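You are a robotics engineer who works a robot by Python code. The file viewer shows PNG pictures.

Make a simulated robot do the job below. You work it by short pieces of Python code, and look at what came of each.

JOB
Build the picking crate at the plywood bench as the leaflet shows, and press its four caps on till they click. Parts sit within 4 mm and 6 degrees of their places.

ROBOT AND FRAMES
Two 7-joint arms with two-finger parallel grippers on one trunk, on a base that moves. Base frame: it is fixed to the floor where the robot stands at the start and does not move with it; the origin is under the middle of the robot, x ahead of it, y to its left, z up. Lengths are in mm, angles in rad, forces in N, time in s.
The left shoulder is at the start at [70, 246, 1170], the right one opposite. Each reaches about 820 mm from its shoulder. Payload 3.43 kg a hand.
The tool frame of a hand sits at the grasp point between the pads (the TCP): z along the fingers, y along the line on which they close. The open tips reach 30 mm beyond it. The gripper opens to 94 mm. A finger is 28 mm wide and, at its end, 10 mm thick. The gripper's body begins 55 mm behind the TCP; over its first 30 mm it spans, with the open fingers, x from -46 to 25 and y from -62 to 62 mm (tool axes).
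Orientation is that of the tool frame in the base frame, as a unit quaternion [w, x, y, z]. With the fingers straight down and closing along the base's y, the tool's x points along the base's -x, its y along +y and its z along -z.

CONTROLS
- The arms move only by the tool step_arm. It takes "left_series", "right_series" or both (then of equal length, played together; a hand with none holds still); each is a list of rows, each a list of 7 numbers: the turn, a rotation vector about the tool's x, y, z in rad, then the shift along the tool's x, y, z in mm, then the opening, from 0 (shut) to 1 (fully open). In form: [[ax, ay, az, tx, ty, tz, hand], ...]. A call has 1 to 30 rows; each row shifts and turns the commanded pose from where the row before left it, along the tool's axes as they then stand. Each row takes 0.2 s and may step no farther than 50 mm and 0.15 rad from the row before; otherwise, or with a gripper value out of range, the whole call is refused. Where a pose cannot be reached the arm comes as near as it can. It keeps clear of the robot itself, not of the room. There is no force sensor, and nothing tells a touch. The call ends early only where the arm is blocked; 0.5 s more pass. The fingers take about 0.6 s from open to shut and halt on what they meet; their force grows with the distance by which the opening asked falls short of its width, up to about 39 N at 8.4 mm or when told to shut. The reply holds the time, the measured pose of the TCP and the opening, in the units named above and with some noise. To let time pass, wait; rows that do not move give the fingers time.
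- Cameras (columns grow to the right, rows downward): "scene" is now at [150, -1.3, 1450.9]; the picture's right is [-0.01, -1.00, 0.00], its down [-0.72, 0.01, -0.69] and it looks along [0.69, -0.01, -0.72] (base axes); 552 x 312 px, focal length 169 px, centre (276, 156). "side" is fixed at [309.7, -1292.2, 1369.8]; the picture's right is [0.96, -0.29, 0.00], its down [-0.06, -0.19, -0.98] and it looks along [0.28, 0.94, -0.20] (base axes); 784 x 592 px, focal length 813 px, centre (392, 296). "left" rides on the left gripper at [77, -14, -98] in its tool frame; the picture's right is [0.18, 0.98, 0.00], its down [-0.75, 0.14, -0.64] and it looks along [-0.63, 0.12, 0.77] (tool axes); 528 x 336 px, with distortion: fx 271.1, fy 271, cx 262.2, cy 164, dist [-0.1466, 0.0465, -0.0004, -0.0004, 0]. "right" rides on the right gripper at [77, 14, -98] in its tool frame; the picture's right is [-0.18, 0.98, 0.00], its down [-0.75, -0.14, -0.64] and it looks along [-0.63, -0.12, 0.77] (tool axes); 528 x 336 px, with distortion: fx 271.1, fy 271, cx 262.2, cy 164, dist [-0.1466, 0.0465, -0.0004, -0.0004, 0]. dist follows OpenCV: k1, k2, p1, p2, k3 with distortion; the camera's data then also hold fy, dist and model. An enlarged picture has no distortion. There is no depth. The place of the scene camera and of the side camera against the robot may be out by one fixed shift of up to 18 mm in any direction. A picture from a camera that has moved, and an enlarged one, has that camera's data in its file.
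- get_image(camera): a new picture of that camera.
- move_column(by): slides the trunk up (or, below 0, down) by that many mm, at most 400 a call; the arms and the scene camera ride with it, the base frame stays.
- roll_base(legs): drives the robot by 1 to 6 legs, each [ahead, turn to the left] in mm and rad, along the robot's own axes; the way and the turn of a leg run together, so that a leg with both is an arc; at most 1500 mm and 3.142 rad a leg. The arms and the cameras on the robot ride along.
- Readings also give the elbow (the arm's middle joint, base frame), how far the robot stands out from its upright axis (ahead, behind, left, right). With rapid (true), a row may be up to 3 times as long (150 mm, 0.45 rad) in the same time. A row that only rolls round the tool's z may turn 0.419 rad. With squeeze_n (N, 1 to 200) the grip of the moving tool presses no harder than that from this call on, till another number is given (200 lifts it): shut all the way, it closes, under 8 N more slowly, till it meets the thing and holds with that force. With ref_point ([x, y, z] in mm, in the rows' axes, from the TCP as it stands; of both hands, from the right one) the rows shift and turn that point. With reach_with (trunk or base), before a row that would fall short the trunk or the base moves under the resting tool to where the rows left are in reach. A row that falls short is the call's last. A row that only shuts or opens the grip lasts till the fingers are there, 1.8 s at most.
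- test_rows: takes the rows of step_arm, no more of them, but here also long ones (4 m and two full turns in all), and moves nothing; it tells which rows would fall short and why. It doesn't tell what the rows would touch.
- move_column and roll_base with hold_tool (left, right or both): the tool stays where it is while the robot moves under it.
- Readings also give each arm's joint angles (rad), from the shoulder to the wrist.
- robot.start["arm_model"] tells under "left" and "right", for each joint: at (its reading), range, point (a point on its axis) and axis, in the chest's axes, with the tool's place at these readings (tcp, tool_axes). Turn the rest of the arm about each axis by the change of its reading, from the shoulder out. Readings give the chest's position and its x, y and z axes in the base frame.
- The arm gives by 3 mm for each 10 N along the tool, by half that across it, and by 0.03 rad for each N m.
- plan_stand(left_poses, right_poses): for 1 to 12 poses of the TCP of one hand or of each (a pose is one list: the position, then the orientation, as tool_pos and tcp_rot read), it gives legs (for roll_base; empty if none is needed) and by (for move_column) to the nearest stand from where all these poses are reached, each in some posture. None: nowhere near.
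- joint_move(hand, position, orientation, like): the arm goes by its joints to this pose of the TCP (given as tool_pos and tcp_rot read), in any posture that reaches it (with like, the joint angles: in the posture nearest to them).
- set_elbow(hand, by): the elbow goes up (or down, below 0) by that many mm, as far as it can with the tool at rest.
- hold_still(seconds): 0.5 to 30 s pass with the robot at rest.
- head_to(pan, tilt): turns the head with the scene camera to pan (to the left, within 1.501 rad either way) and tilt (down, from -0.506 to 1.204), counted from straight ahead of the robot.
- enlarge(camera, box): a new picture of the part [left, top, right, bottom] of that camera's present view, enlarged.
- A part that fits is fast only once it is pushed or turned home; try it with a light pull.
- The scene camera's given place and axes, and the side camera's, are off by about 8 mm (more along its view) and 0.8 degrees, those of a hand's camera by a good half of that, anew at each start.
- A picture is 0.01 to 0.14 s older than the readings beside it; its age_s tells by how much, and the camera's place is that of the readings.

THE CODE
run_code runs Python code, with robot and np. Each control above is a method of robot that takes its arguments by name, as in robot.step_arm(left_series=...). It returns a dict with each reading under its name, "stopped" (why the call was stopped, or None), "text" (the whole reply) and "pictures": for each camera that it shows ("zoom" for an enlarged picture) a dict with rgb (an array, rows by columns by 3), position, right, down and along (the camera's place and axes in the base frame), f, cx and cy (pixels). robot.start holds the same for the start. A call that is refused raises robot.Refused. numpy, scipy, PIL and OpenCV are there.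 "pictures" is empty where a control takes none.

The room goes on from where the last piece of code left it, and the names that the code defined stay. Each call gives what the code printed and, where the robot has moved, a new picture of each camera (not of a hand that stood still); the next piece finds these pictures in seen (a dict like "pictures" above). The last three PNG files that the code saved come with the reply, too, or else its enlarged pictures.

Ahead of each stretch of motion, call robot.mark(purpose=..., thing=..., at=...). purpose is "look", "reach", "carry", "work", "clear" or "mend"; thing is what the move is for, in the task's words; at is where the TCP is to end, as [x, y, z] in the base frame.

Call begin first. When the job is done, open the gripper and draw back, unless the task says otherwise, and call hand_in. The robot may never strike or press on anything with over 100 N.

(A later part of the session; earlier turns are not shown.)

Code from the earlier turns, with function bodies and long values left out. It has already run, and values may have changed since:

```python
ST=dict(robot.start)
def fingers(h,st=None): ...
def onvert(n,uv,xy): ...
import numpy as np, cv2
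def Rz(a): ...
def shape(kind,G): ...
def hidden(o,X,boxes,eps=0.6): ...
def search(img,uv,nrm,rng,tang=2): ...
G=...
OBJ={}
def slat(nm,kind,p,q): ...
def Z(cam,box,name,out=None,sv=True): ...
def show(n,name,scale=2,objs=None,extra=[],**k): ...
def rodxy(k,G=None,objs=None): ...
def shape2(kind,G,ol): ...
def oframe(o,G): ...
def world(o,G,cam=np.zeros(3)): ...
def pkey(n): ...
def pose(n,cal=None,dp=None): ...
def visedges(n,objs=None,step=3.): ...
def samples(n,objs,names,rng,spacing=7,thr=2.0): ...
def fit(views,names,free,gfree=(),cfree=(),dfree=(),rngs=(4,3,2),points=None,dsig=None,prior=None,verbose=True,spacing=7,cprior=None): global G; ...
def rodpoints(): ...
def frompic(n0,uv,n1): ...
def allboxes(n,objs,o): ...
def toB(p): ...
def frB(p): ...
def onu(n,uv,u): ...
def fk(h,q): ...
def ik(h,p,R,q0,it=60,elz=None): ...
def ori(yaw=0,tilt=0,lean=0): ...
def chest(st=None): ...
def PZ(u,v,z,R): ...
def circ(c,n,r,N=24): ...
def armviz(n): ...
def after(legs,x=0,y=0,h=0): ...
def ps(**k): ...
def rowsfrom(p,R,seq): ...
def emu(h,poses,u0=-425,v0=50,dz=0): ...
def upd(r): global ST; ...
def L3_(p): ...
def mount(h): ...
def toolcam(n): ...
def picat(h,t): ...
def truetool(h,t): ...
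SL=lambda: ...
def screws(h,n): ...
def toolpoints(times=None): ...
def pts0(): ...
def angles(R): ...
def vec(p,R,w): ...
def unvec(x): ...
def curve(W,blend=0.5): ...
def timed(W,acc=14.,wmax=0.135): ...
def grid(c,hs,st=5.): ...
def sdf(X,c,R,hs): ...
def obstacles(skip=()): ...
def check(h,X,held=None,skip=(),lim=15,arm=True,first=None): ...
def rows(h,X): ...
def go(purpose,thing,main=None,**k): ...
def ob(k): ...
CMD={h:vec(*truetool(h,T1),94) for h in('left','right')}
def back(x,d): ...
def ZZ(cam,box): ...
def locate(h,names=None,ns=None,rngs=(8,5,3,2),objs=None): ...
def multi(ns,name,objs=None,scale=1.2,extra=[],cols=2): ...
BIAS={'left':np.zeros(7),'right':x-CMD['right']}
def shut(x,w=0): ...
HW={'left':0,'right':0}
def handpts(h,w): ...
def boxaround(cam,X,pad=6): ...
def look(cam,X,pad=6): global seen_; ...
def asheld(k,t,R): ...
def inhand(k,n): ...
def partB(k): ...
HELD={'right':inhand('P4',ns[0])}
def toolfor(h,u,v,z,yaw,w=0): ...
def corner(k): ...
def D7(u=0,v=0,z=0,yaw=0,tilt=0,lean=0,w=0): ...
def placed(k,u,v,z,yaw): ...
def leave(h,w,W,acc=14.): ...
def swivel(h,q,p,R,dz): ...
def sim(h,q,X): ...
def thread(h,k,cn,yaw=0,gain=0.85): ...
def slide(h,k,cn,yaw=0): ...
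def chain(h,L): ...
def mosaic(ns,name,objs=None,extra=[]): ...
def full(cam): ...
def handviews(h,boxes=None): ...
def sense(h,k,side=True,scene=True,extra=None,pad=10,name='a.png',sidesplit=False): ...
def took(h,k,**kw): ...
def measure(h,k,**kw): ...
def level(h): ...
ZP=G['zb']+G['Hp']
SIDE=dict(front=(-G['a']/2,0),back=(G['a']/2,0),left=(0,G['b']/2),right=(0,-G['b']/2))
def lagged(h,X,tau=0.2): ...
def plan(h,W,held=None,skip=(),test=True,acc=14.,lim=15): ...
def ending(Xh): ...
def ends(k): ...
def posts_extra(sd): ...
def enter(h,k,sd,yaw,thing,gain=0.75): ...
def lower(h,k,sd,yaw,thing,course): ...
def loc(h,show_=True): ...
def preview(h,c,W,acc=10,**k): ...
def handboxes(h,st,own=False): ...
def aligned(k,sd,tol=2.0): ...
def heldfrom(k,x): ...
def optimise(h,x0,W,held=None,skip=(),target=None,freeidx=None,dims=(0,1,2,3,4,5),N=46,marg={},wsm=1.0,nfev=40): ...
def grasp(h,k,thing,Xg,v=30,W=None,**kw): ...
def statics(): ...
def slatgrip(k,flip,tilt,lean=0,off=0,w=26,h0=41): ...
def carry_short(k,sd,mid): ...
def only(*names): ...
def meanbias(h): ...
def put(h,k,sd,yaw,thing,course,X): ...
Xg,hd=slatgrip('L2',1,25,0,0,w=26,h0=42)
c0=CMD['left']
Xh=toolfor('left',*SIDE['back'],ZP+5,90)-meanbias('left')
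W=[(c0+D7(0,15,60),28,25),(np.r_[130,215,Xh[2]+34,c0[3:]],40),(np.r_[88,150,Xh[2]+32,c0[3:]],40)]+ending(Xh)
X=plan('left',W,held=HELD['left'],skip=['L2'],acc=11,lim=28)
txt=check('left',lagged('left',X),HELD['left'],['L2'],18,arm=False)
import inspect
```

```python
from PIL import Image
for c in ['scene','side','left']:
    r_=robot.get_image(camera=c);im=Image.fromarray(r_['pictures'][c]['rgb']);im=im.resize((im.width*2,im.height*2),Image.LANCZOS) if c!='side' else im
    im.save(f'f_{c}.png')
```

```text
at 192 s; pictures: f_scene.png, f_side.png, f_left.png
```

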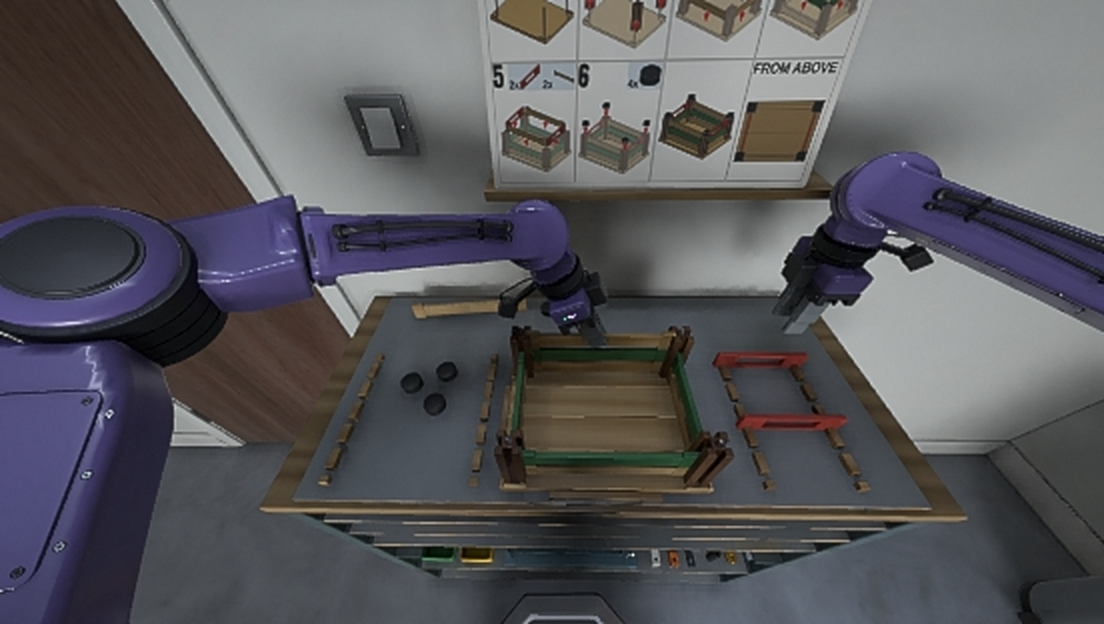

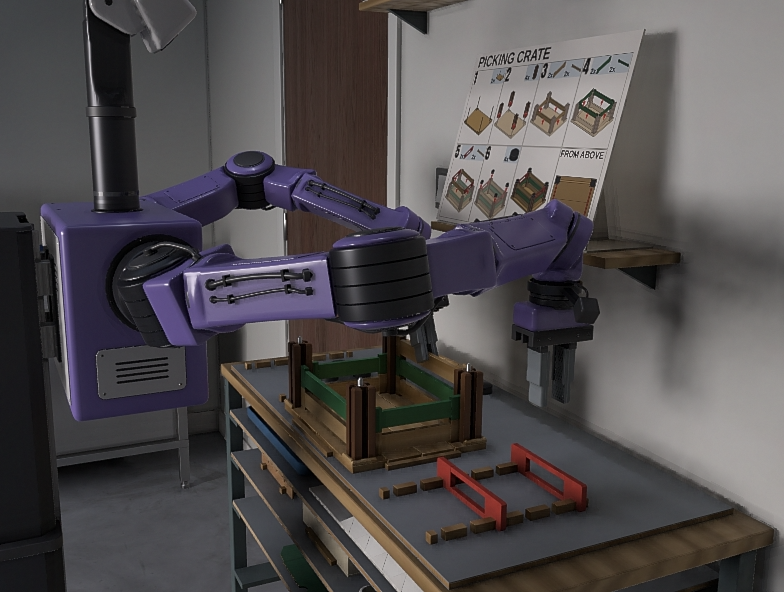

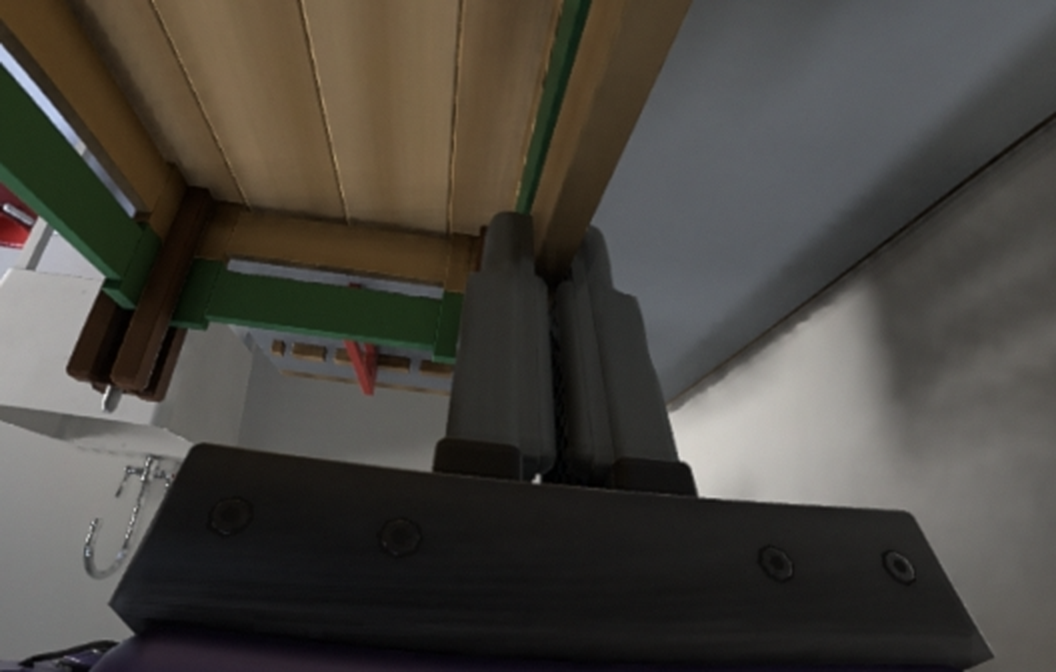

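```python
placed('L2',*SIDE['back'],G['zb']+2*G['He'],90)
Xg,hd=slatgrip('L3',1,10,-5,0,w=28,h0=42);print(Xg,hd)
c=shut(CMD['left'],24)
p,R=unvec(Xg);Xa=vec(p-R[:,2]*42,R,28);print(Xa)
HWs=HW['left']
W=[(c+D7(z=50),35,25),(D7(105,190,1068,-88,16,-2,28),46),(D7(205,255,1015,-85,10,-5,28),40,25),(Xa,20)]
X=leave('left',24,W);HW['left']=HWs
print(check('left',lagged('left',X)[:-5],None,(),15,arm=False))
```

```text
[240.32 258.85 932.09 -85.79   9.96  -5.08  28.  ] ('long', array([ 3.82,  0.  , 43.88]), array([[ 0.98,  0.  , -0.17],
       [ 0.  , -1.  , -0.  ],
       [-0.17, -0.  , -0.98]]))
[236.08 265.8  973.29 -85.79   9.96  -5.08  28.  ]
left 15 rows: tip-L2 7.2@0.0, finger-L2 9.4@0.0, tip-rods 13.8@6.3 | ik err 0.1 q_end [ 1.82  0.44  1.02  0.98 -0.61 -1.4  -0.72]
   every row is in reach
tip-L2 -1.4@0.0, finger-L2 5.9@0.3, tip-rods 12.1@8.3
at 192 s; pictures: scene, side
```

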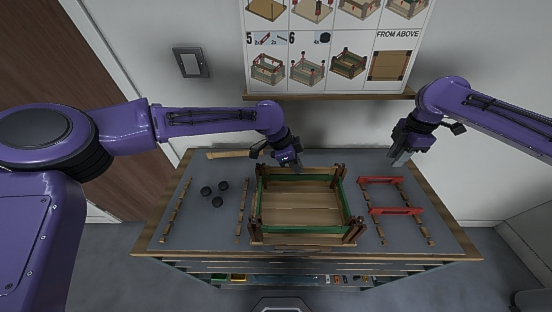

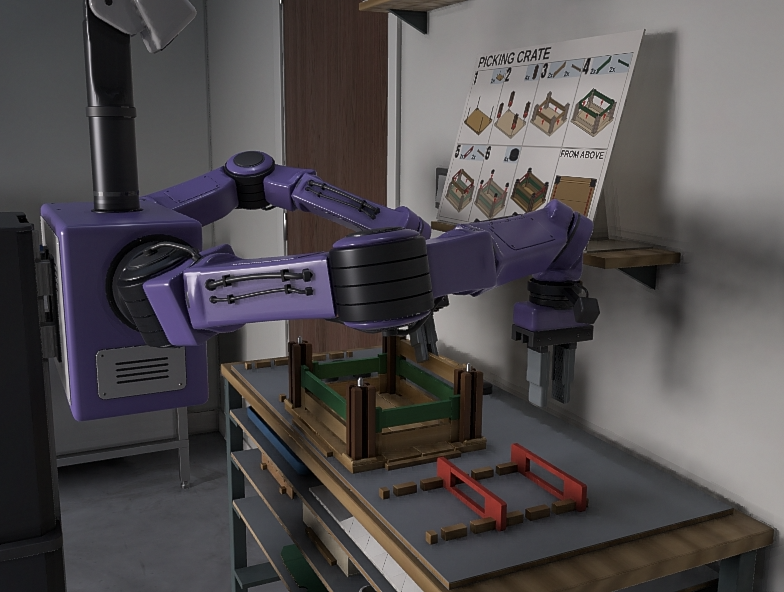

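```python
c=shut(CMD['left'],24)
X=leave('left',24,[(c+D7(z=55),35)])
go('clear','long slat',left=X)
BIAS['left']=meanbias('left')
W=[(D7(105,190,1078,-88,16,-2,28),46),(D7(200,258,1020,-85,10,-5,28),40,25),(Xa-BIAS['left'],20)]
X=plan('left',W,lim=30)
```

```text
left 5 rows: tip-L2 7.2@0.0, finger-L2 9.4@0.0 | ik err 0.1 q_end [ 2.04  0.31  1.17  1.49 -0.5  -1.19 -0.31]
   every row is in reach
left t 193.6 cmd [  87.18   12.66 1071.09  -90.14   25.61    0.04   24.  ] read-cmd [ 0.19  0.93  0.51 -0.31  0.36 -0.14] w 23.6 q [2.051, 0.305, 1.166, 1.492, -0.492, -1.18, -0.33] elbow [-106.  366. 1290.] chest z 1171.1
left 12 rows: tip-rods 18.2@4.3, body-shelf 20.5@5.0, tip-L3 24.0@12.0, tip-P3 27.7@4.7, tip-L2 29.4@4.0, body-wall 29.5@12.0 | ik err 0.1 q_end [ 1.82  0.43  1.01  0.98 -0.6  -1.4  -0.72]
   lagged, before the end: tip-rods 17.2@5.3, body-shelf 19.0@6.3, tip-P3 26.1@5.7, tip-L2 28.5@5.0
   every row is in reach
at 194 s; pictures: scene, left, side
```

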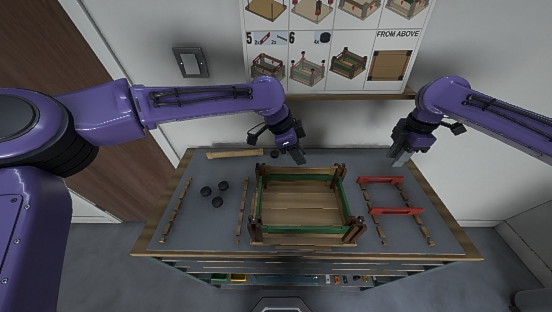

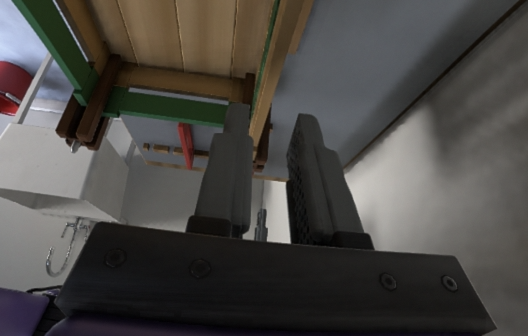

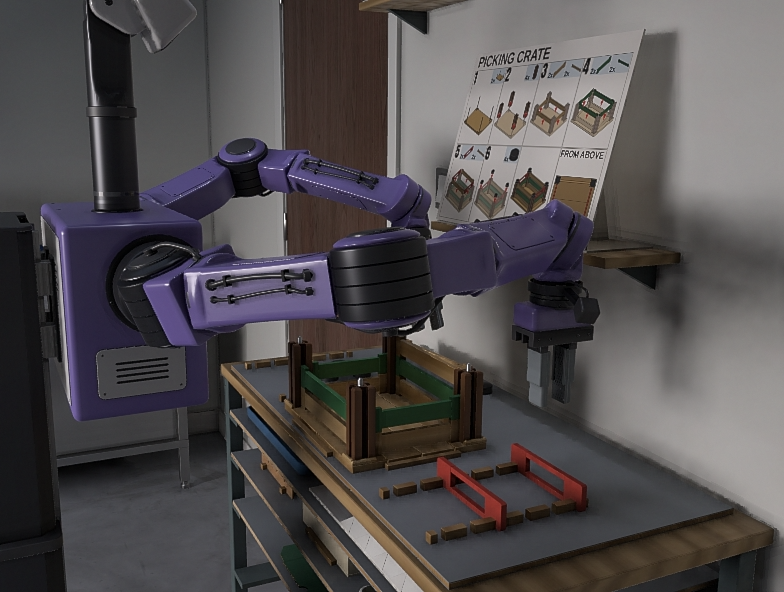

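```python
W=[(D7(92,195,1080,-88,16,-2,28),46),(D7(200,262,1020,-85,10,-5,28),40,25),(Xa-BIAS['left'],20)]
X=plan('left',W,lim=30)
go('reach','long slat',left=X)
loc('left')
E=world(OBJ['L3'],G,frB([-400,0,1400]))[0].reshape(-1,3)
n1=look('scene',E,6);n2=full('left')
multi([n1,n2],'b.png',scale=1.5)
```

```text
left 13 rows: tip-rods 19.4@4.3, tip-L3 24.0@13.0, body-shelf 28.0@5.3, tip-P3 28.8@4.7, body-wall 29.5@13.0 | ik err 0.1 q_end [ 1.82  0.43  1.01  0.98 -0.6  -1.4  -0.72]
   lagged, before the end: tip-rods 18.5@5.3, body-shelf 25.8@6.7, tip-P3 27.8@5.7, tip-L2 29.9@5.0
   every row is in reach
left t 196.9 cmd [235.58 265.26 973.05 -85.72   9.99  -5.03  28.  ] read-cmd [ 0.3   0.47 -0.85 -0.08  0.03  0.08] w 27.8 q [1.817, 0.428, 1.014, 0.969, -0.593, -1.407, -0.723] elbow [ -97.  401. 1224.] chest z 1170.4
left true [236.43 265.35 972.3  -85.85  10.09  -4.91] bias [ 0.84  0.1  -0.75 -0.13  0.1   0.12] DP [ 0.4  -0.06 -0.9  -0.16 -0.14  0.65]
at 197 s; pictures: scene, left, side, a.png, b.png
```

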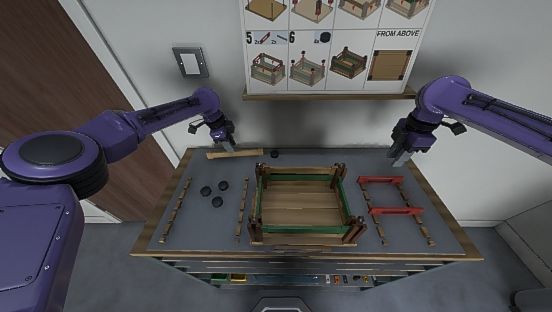

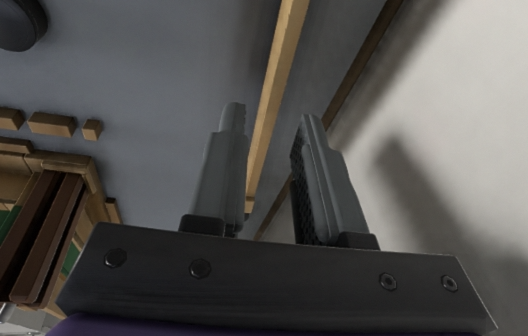

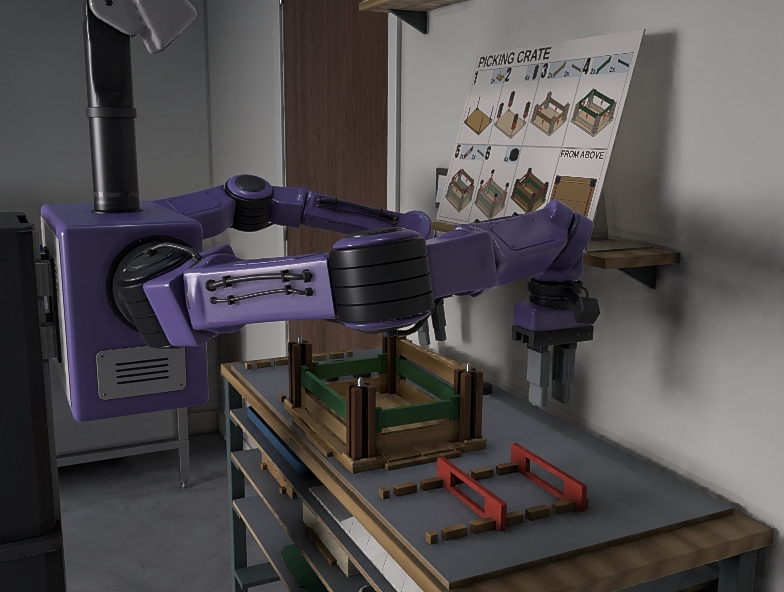

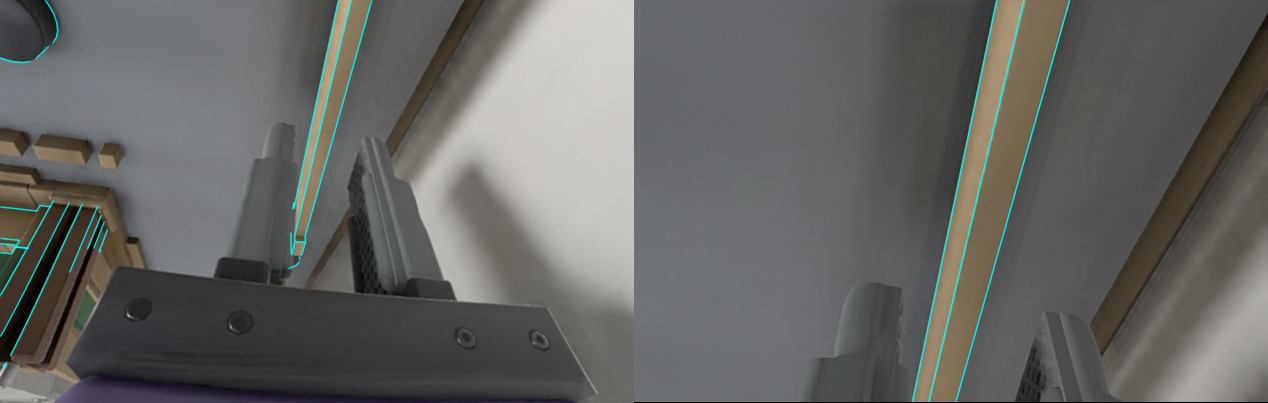

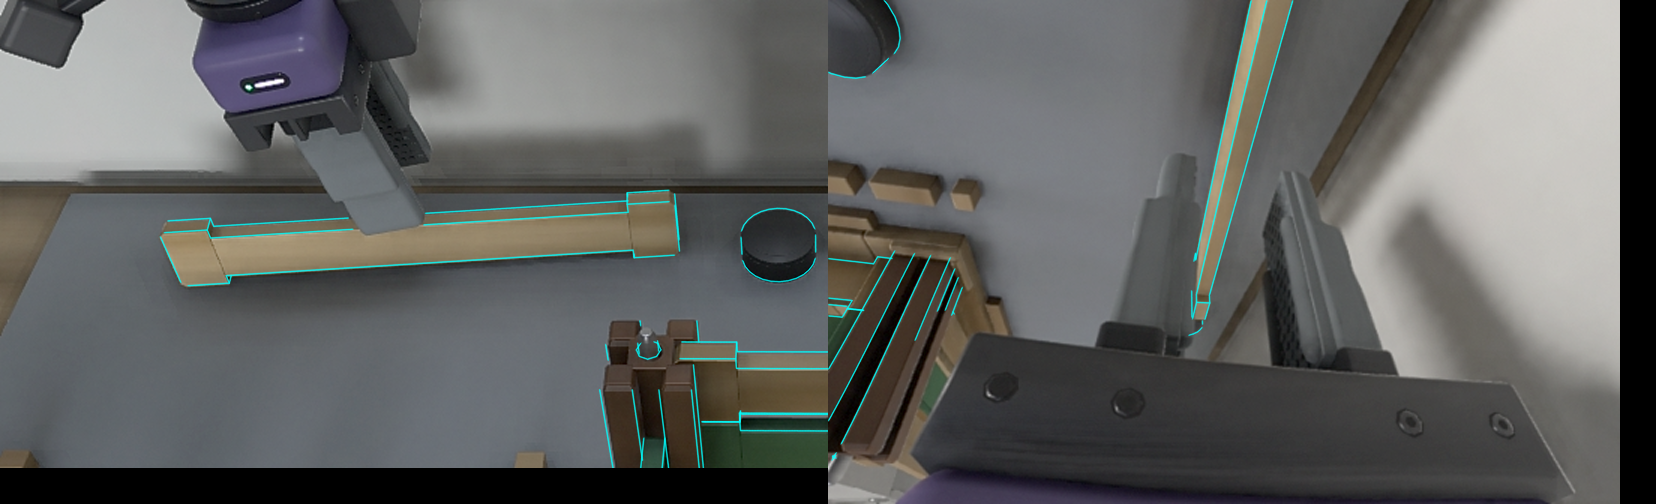

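```python
h='left'
X=timed([(CMD[h],46),(Xg-BIAS[h],20)],acc=10)
X=np.vstack([X]+[shut(X[-1],w) for w in (22,16,12,8,3,0)])
print(check(h,X[:-6],None,(),30),robot.test_rows(left_series=rows(h,X))['text'])
go('reach','long slat',left=X);HW[h]=ST['left_gripper_width'];HELD[h]=hd
measure(h,'L3');ends('L3')
```

```text
tip-L3 6.7@3.7, tip-mat 10.8@4.0, finger-L3 13.8@4.0, body-wall 25.7@4.0 | ik err 0.0 q_end [ 1.75  0.4   1.    0.94 -0.64 -1.32 -0.75] every row is in reach
left t 199.6 cmd [239.47 258.76 932.84 -85.65   9.86  -5.19   0.  ] read-cmd [3.63 1.06 0.36 0.1  0.26 0.19] w 6.9 q [1.74, 0.38, 0.998, 0.901, -0.609, -1.335, -0.766] elbow [ -87.  388. 1201.] chest z 1170.4
L3 at [245.39 255.71 889.19] [95.86 -0.32 -4.38] moved [-0.16  0.33 -0.11] | in hand [ 6.52  0.01 43.97] [-179.46  -10.57    0.48] | bias [ 1.96 -2.03  0.62  0.05  0.31  0.16] DP [ 0.1  -0.04 -0.42  0.05 -0.44  0.4 ]
  ends [257.56 137.11 888.52] [233.23 374.31 889.87]
at 200 s; pictures: scene, left, side, a.png
```

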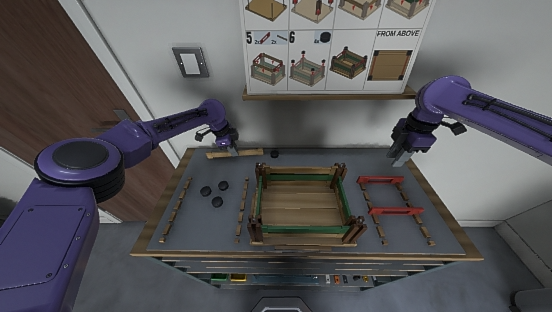

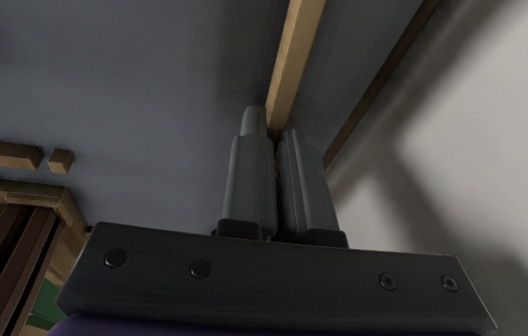

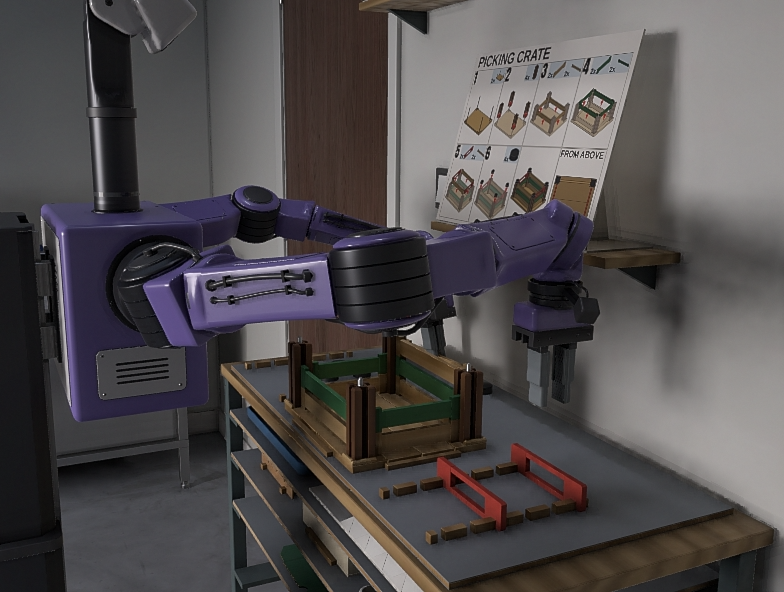

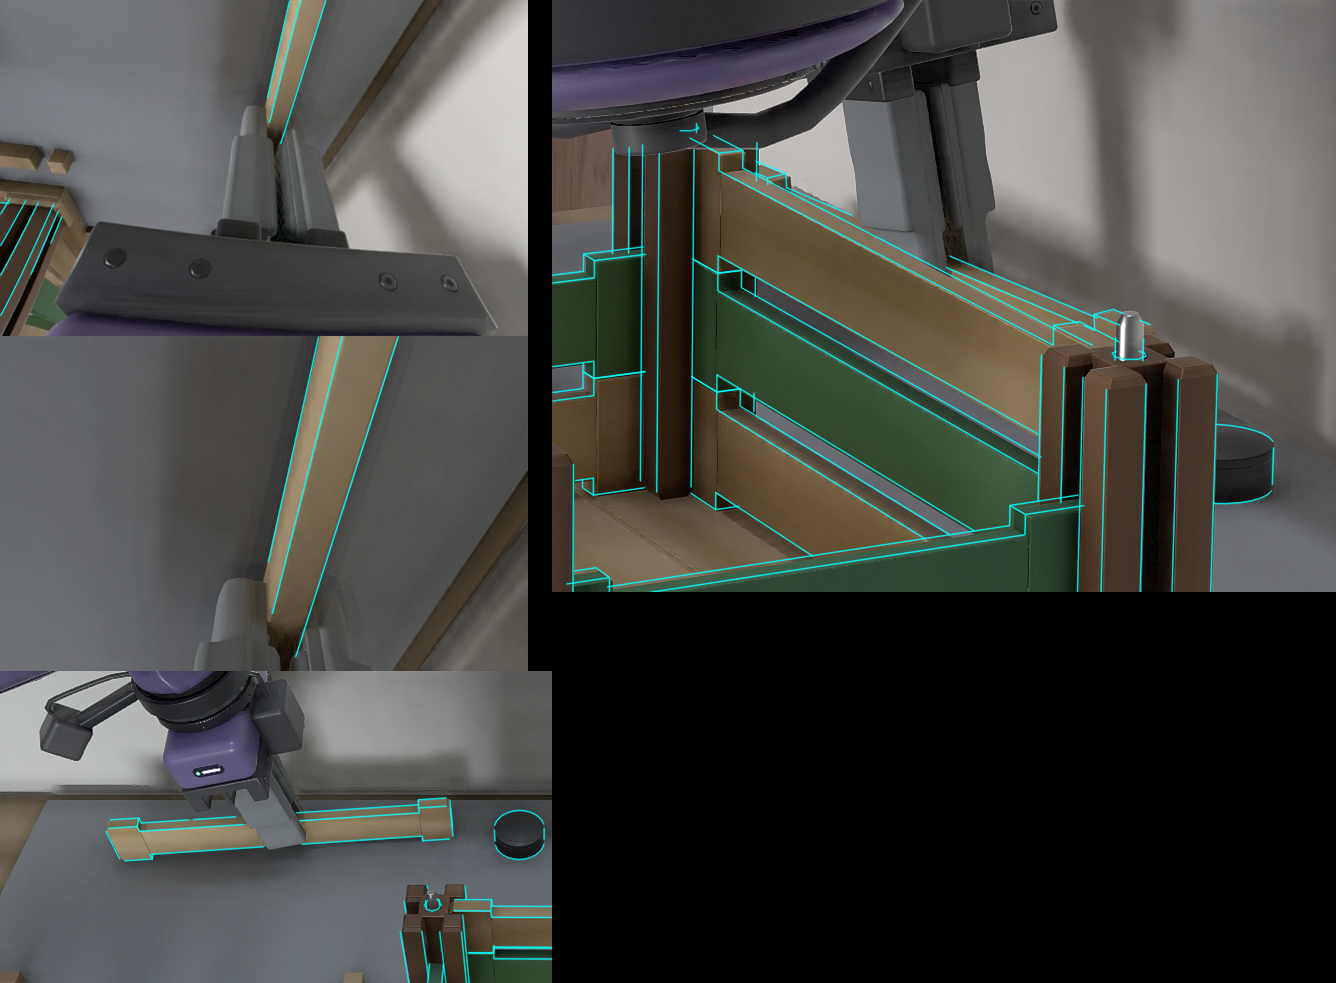

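```python
h='left';level(h);c0=CMD[h].copy()
Xh=toolfor(h,*SIDE['front'],ZP+5,90)-meanbias(h);print(Xh,meanbias(h))
W=[(c0+D7(u=-4,v=2,z=35),25,20),(D7(150,262,1050,-88,10,-2,0),46),(D7(20,200,Xh[2]+42,-90,10,0,0),46),(D7(Xh[0]+8,Xh[1]+25,Xh[2]+42,*Xh[3:6],0),46)]+ending(Xh)
X=plan(h,W,held=HELD[h],skip=['L3'],acc=11,lim=28)
print(robot.test_rows(left_series=rows(h,np.vstack([X,Xh-D7(z=42)])))['text'])
```

```text
[ -89.1     1.76 1058.44  -90.48   10.51   -0.03    0.  ] [ 0.88 -0.1   0.16 -0.05  0.07  0.03  0.  ]
left 18 rows: held-mat -1.1@0.0, held-P2 4.7@18.0, held-P1 5.0@18.0, held-rods 5.2@17.3, held-P3 11.5@6.7, tip-mat 11.8@0.0, held-L2 17.3@7.0, body-wall 25.7@0.0 | ik err 0.1 q_end [ 2.39  0.22  1.14  2.01 -0.53 -1.1   0.13]
   lagged, before the end: held-mat -1.1@0.0, held-rods 5.2@8.0, held-P3 9.2@7.7, tip-mat 11.8@0.0, held-L2 15.1@8.0, body-wall 25.7@0.0
   every row is in reach
every row is in reach
at 200 s; pictures: scene, side
```

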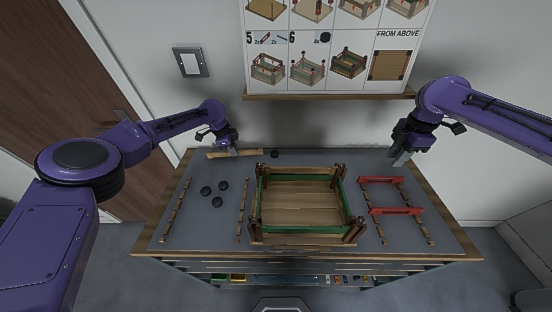

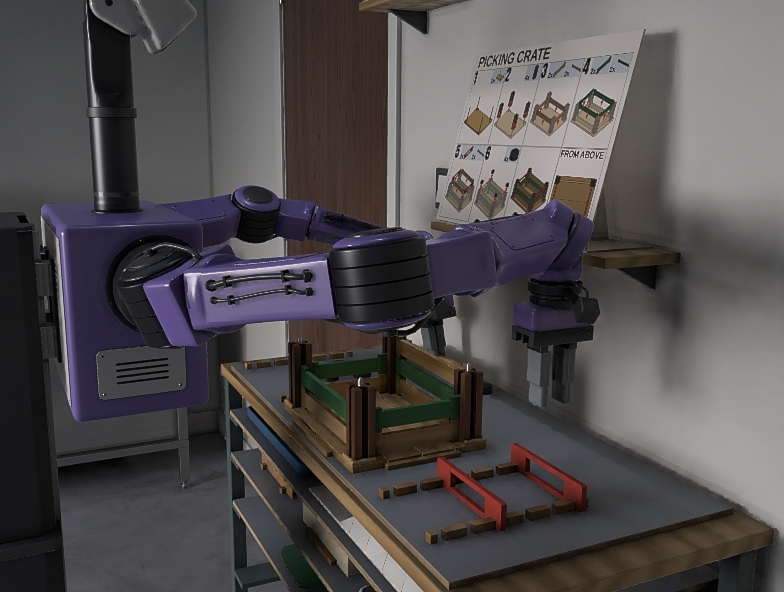

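```python
W=[(c0+D7(u=-4,v=2,z=35),25,20),(D7(165,280,1072,-88,10,-3,0),46),(D7(30,215,Xh[2]+50,-90,10,0,0),46),(D7(Xh[0]+8,Xh[1]+25,Xh[2]+44,*Xh[3:6],0),46)]+ending(Xh)
X=plan(h,W,held=HELD[h],skip=['L3'],acc=11,lim=45)
print(check(h,X[:-4],HELD[h],['L3'],30))
```

```text
left 19 rows: held-mat -1.1@0.0, held-P2 4.7@19.0, held-P1 5.0@19.0, held-rods 5.2@18.0, tip-mat 11.8@0.0, body-wall 25.7@0.0, held-C4 32.0@0.0, held-P3 32.8@7.0, held-L2 36.9@7.7, wrist-switch 38.7@2.7, finger-mat 40.5@0.0, held-G1 41.1@19.0, held-g1 41.8@19.0, held-g2 42.1@19.0, wrist-wall 42.1@0.0 | ik err 0.1 q_end [ 2.39  0.22  1.14  2.01 -0.53 -1.11  0.13]
   lagged, before the end: held-mat -1.1@0.0, tip-mat 11.8@0.0, held-rods 20.0@17.0, body-wall 25.7@0.0, held-P3 29.1@8.0, held-P2 30.1@17.0, held-P1 30.3@17.0, held-C4 32.0@0.0, held-L2 33.4@8.3, wrist-switch 40.2@3.3, finger-mat 40.5@0.0, wrist-wall 42.1@0.0
   every row is in reach
held-mat -1.1@0.0, tip-mat 11.8@0.0, body-wall 25.7@0.0, held-rods 26.1@7.7 | ik err 0.0 q_end [ 2.43  0.31  1.17  2.   -0.44 -1.22  0.11]
at 200 s; pictures: scene, side
```

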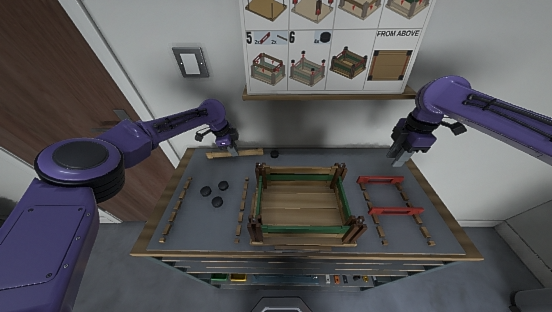

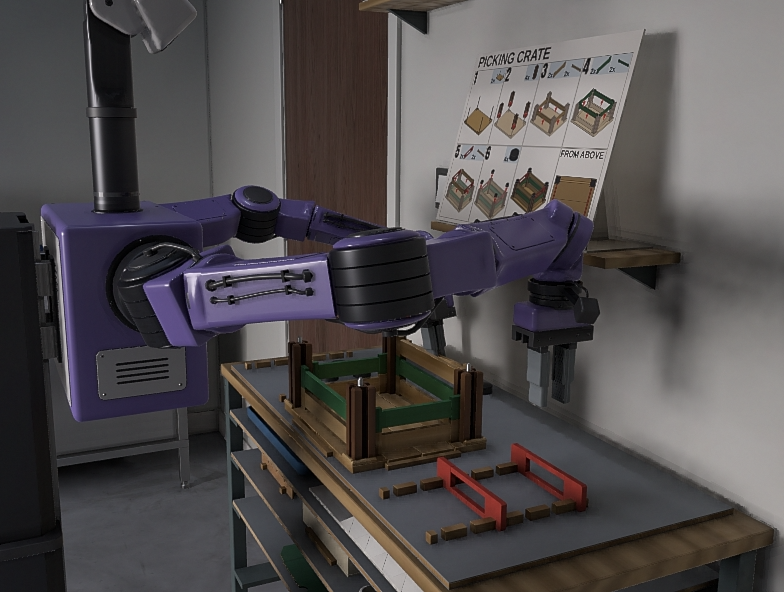

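```python
put('left','L3','front',90,'long slat',2,X)
```

```text
left t 203.9 cmd [ -89.1     1.76 1058.44  -90.48   10.51   -0.03    0.  ] read-cmd [ 1.2  -0.09 -0.14  0.06 -0.02  0.18] w 6.9 q [2.368, 0.229, 1.154, 2.004, -0.545, -1.127, 0.145] elbow [-154.  345. 1370.] chest z 1169.6
L3 at [ -88.37   -2.18 1014.65] [89.97  0.   -0.02] moved [-2.26  0.37  0.63] | in hand [ 3.38  0.01 45.02] [-179.75  -10.41   -0.01] | bias [ 0.7   0.86  1.1   0.19 -0.1  -0.03] DP [ 1.36 -0.08 -1.78  1.72  1.95  0.35]
  ends [ -88.44 -121.41 1014.66] [ -88.31  117.05 1014.64]
  worst end off by 2.22
left t 205.1 cmd [ -88.82    3.51 1043.98  -90.45   10.5    -0.03    0.  ] read-cmd [ 1.19  0.75  0.62  0.03 -0.02  0.18] w 6.9 q [2.354, 0.218, 1.129, 2.019, -0.585, -1.084, 0.143] elbow [-150.  341. 1365.] chest z 1169.6
L3 at [-88.3   -1.36 999.76] [89.71  0.32  0.02] moved [-0.44  0.36  0.18] | in hand [ 3.16 -0.15 45.33] [179.97 -10.14   0.03] | bias [ 0.69  0.25  0.94  0.18 -0.04  0.02] DP [ 1.07  0.6  -2.36  0.74  2.78  0.98]
  ends [ -88.9  -120.58 1000.43] [-87.7  117.86 999.1 ]
 | ik err 0.0 q_end [ 2.32  0.19  1.09  2.04 -0.67 -1.01  0.15] every row is in reach
left t 206.2 cmd [ -88.71    4.06 1016.23  -90.45   10.5    -0.03    0.  ] read-cmd [ 1.9   0.28  1.07  0.01 -0.17  0.01] w 6.9 q [2.311, 0.195, 1.096, 2.032, -0.668, -1.023, 0.159] elbow [-142.  337. 1352.] chest z 1169.5
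L3 at [-88.7   -2.27 973.14] [89.59  0.23  0.11] moved [-1.54  1.17  1.29] | in hand [ 1.32 -0.27 45.72] [179.78 -10.1    0.15] | bias [ 0.31  0.56  2.13  0.26 -0.18  0.03] DP [ 0.94 -0.23 -1.73  0.83  2.85 -0.22]
  ends [ -89.55 -121.5   973.61] [-87.85 116.95 972.67]
  should be at 972.8
at 206 s; pictures: scene, left, side, b.png
```

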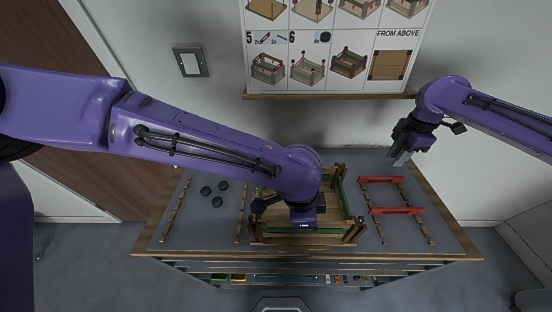

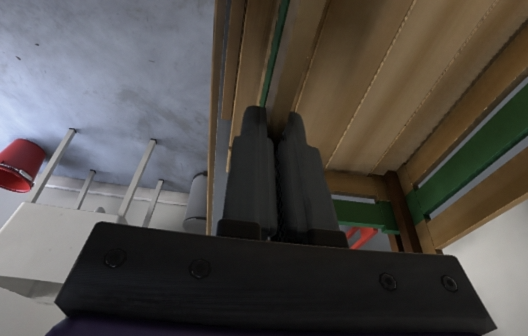

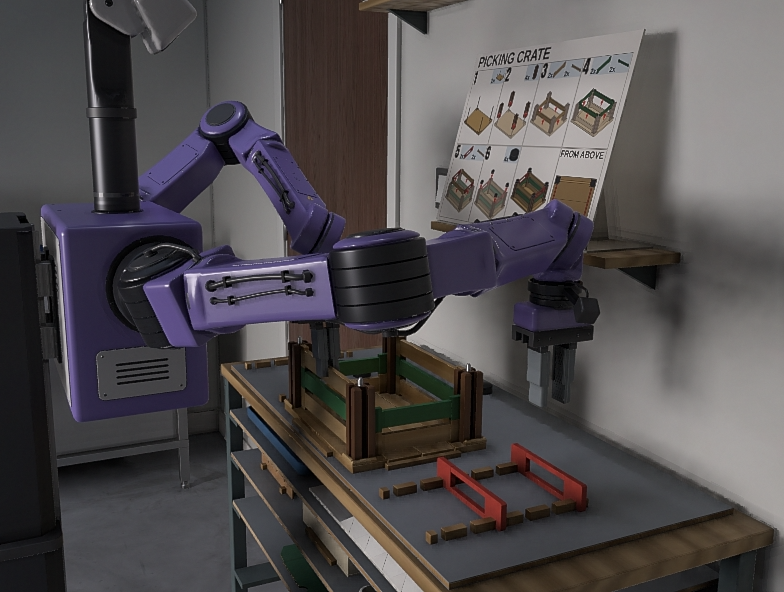

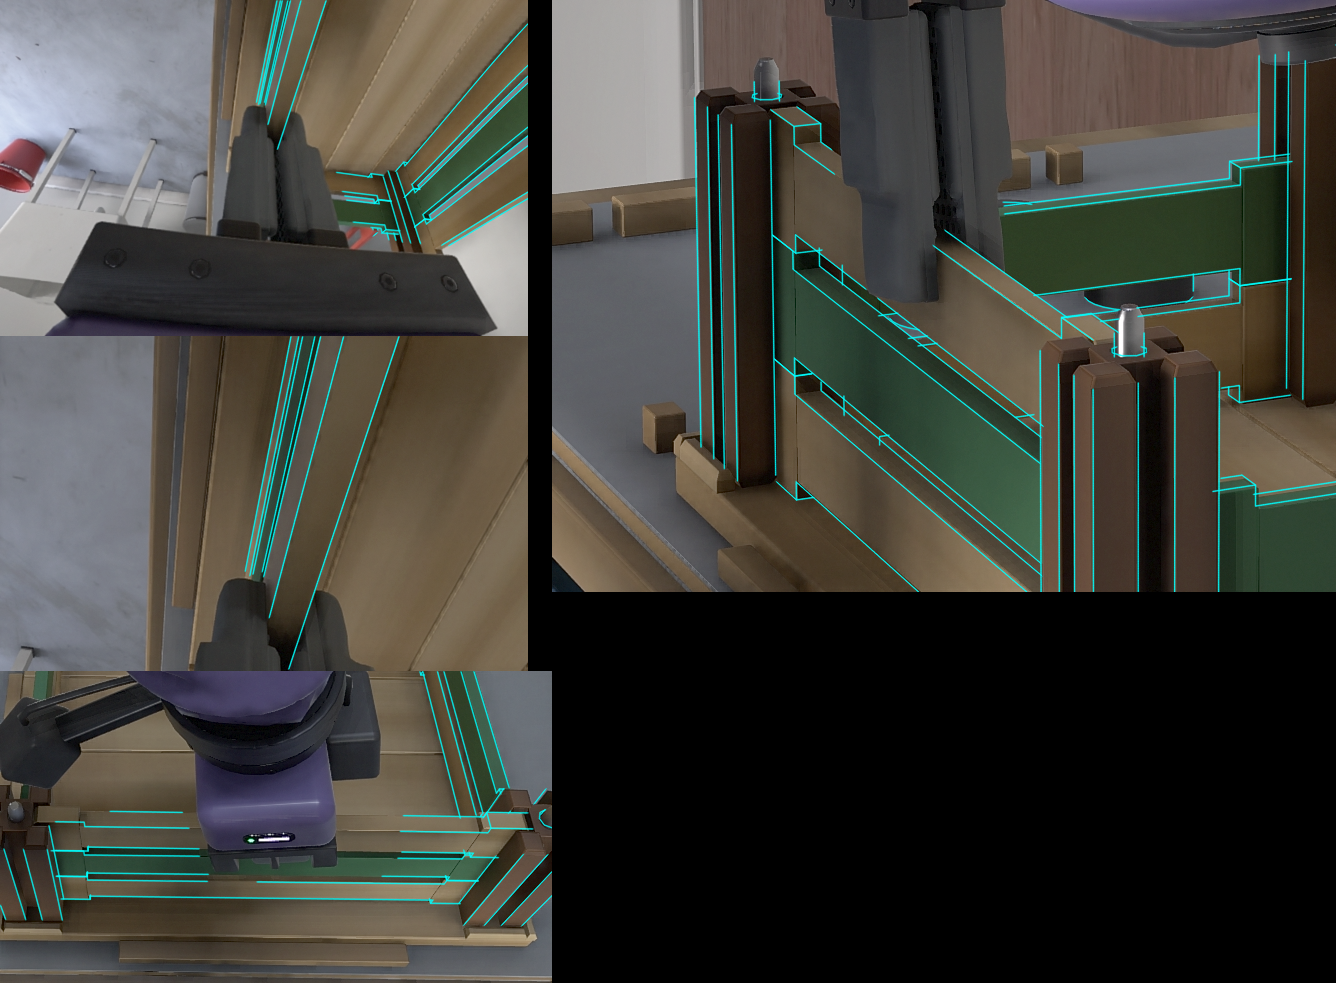

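```python
placed('L3',*SIDE['front'],G['zb']+2*G['He'],90)
h='left';c=shut(CMD[h],24)
u,v,_=ob('C1');Xp=D7(u,v,G['zt']+32+48,-90,0,0,52)-meanbias(h)
W=[(c+D7(z=58),35,25),(D7(-35,175,1085,-90,5,0,40),46),(Xp+D7(u=-12,v=-22,z=50),46,25),(Xp,25)]
hw=HW[h];X=leave(h,24,W);HW[h]=hw
print(check(h,X[3:],None,(),35));print(check(h,lagged(h,X)[3:-5],None,(),35,arm=False))
```

```text
left 16 rows: tip-L3 7.3@0.0, finger-L3 12.4@0.0 | ik err 0.1 q_end [ 2.19  0.9   0.78  1.84 -0.86 -1.44 -0.45]
   every row is in reach
tip-L3 -1.2@0.0, finger-L3 9.8@0.0, tip-G1 16.7@0.0, tip-rods 29.4@4.7, tip-C1 34.8@13.0 | ik err 0.1 q_end [ 2.19  0.9   0.78  1.84 -0.86 -1.44 -0.45]
tip-L3 -1.2@0.0, finger-L3 9.8@0.0, tip-G1 16.7@0.0, tip-rods 27.5@5.7
at 206 s; pictures: scene, side
```

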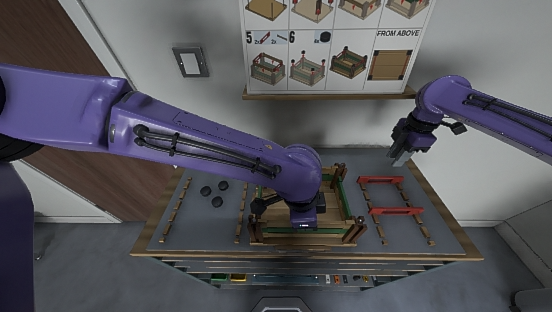

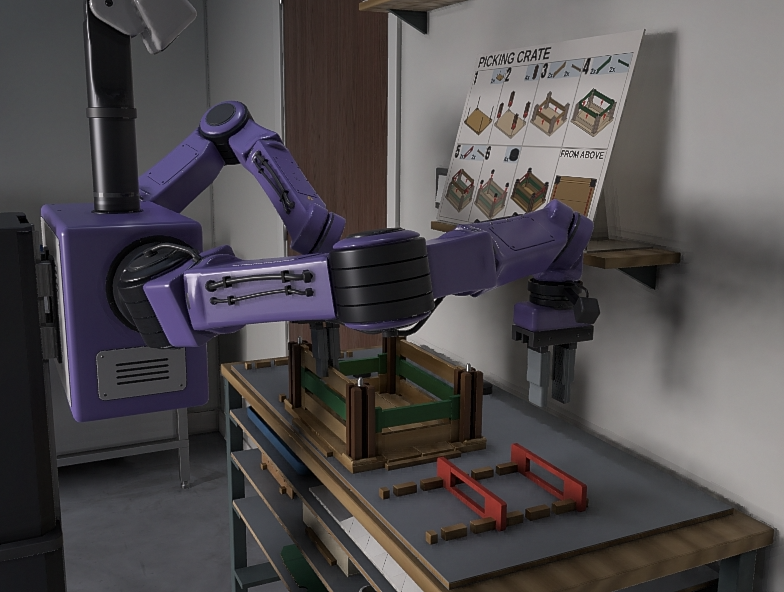

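```python
X=leave('left',24,W);go('clear','long slat',left=X)
def sv(cam,box,name,s=1):
    r_=robot.enlarge(camera=cam,box=box);im=Image.fromarray(r_['pictures']['zoom']['rgb']);im=im.resize((int(im.width*s),int(im.height*s)),Image.LANCZOS);im.save(name)
sv('scene',[243,28,335,92],'a.png',2)
sv('side',[425,430,600,545],'b.png',1.3)
loc('right',False);print(shape('handle',G)[1])
```

```text
left 16 rows: tip-L3 7.3@0.0, finger-L3 12.4@0.0 | ik err 0.1 q_end [ 2.19  0.9   0.78  1.84 -0.86 -1.44 -0.45]
   every row is in reach
left t 210.2 cmd [ 64.03 330.92 967.18 -90.09   0.03  -0.02  52.  ] read-cmd [ 1.93  0.13 -1.98 -0.13 -0.03  0.02] w 52.0 q [2.189, 0.89, 0.766, 1.829, -0.853, -1.424, -0.459] elbow [-191.  514. 1266.] chest z 1169.7
right true [ 109.47 -298.67 1040.31   89.89    0.02    0.09] bias [-0.73  1.25  0.31 -0.11  0.02  0.09] DP [-1.62 -0.11 -0.18 -0.65 -0.81 -1.95]
[([np.float64(-61.084045261082885), 0, np.float64(18.089374391994895)], [np.float64(18.03945090017033), np.float64(3.8678167339498004), np.float64(18.089374391994895)]), ([np.float64(61.084045261082885), 0, np.float64(18.089374391994895)], [np.float64(18.03945090017033), np.float64(3.8678167339498004), np.float64(18.089374391994895)]), ([0, 0, np.float64(3.4281083659540372)], [np.float64(43.044594360912555), np.float64(3.8678167339498004), np.float64(3.4281083659540372)]), ([0, 0, np.float64(32.75064041803575)], [np.float64(43.044594360912555), np.float64(3.8678167339498004), np.float64(3.4281083659540372)])]
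at 210 s; pictures: scene, left, side, a.png, b.png
```

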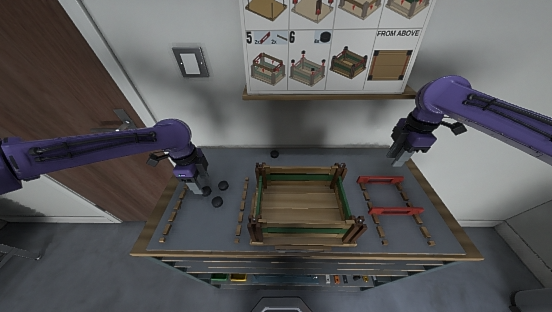

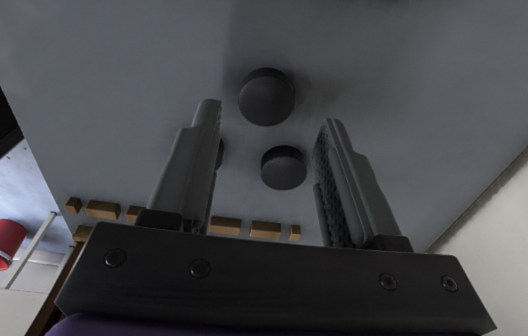

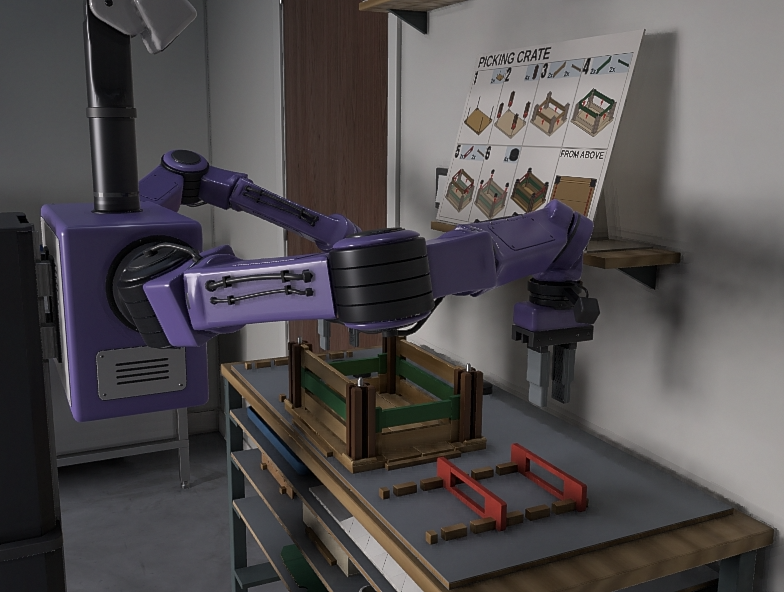

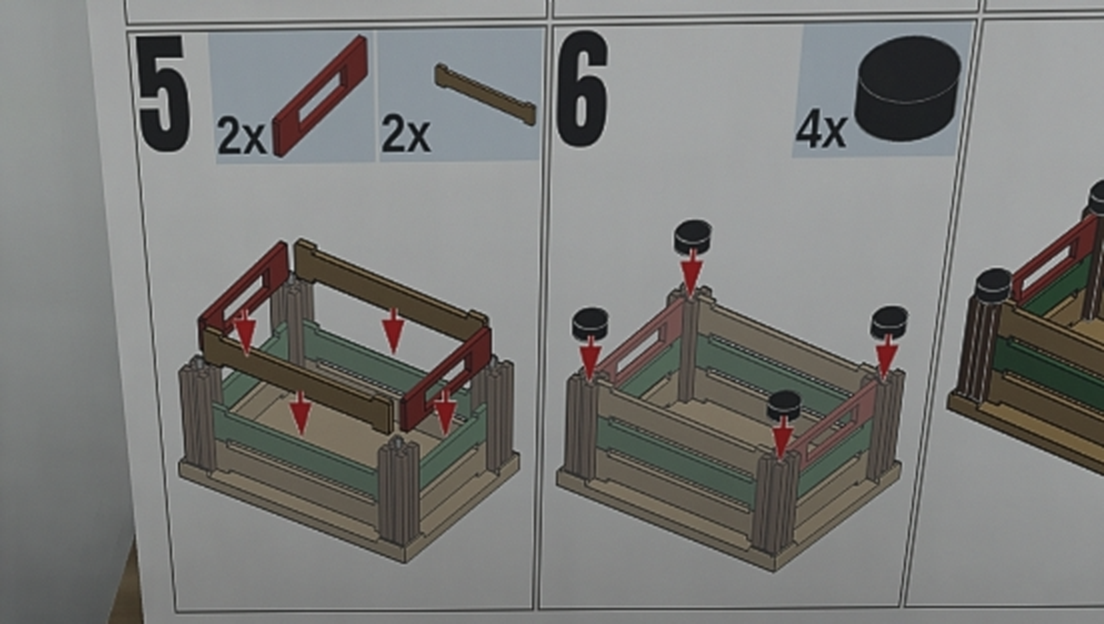

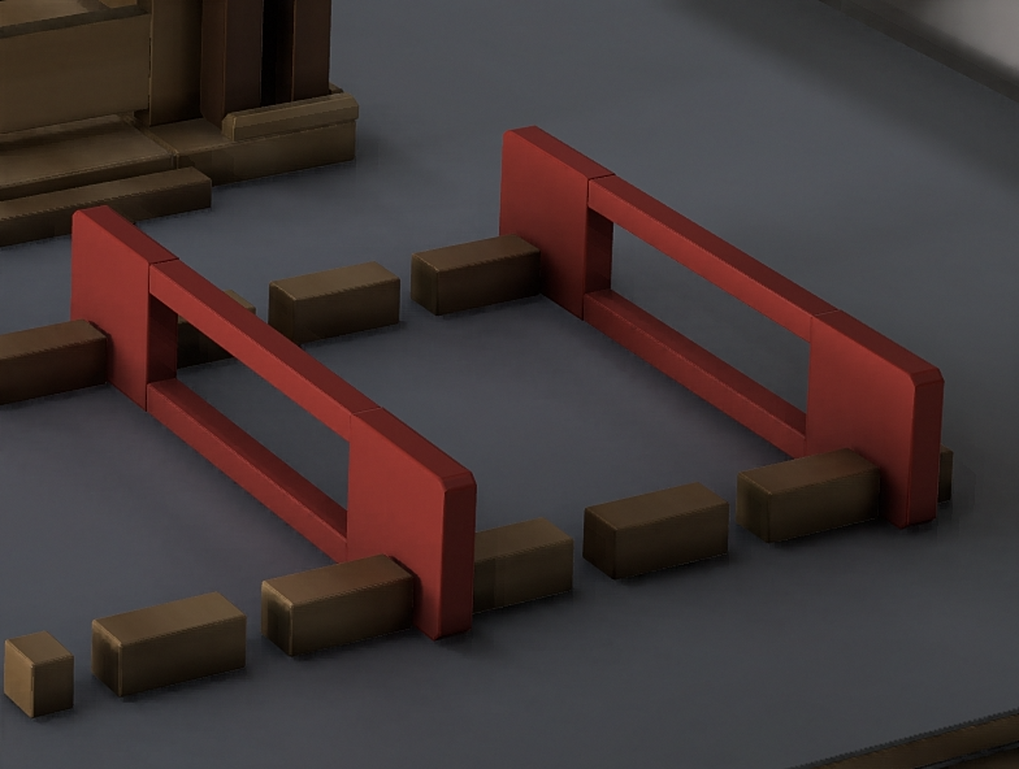

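```python
h='right';u,v,yw=ob('h2');BIAS[h]=0.5*(meanbias(h)+np.array([1.27,.94,.17,-.36,.02,-.12,0]));print(BIAS[h])
Xg=D7(u,v,G['zt']+46,yw,0,0,26)
plan(h,[(Xg-BIAS[h],30)])
grasp(h,'h2','red handle',Xg,30);ends('h2')
```

```text
[ 0.91  1.29  0.28 -0.26 -0.01 -0.09  0.  ]
right 6 rows: tip-h2 8.2@6.0, finger-h2 12.6@6.0 | ik err 0.0 q_end [ 1.75  1.1   1.22  1.6  -1.   -1.64 -0.58]
   lagged, before the end: 
   every row is in reach
right t 212.6 cmd [ 109.3  -301.21  933.76   90.28    0.01    0.09    0.  ] read-cmd [-0.39  1.68  0.74  0.15 -0.   -0.25] w 6.6 q [1.751, 1.093, 1.215, 1.606, -0.998, -1.648, -0.572] elbow [-192. -431. 1189.] chest z 1169.8
h2 at [ 110.37 -299.08  888.23] [90.27 -0.09 -1.24] moved [ 0.83 -0.16  0.19] | in hand [-0.71 -0.99 45.85] [-0.13 -0.19 -1.35] | bias [ 0.17  1.5   0.32  0.13 -0.12 -0.2 ] DP [-1.1  -1.21 -0.03  0.6  -0.88 -0.9 ]
  ends [ 110.74 -378.21  888.11] [ 109.99 -219.96  888.35]
at 213 s; pictures: scene, right, side, a.png
```

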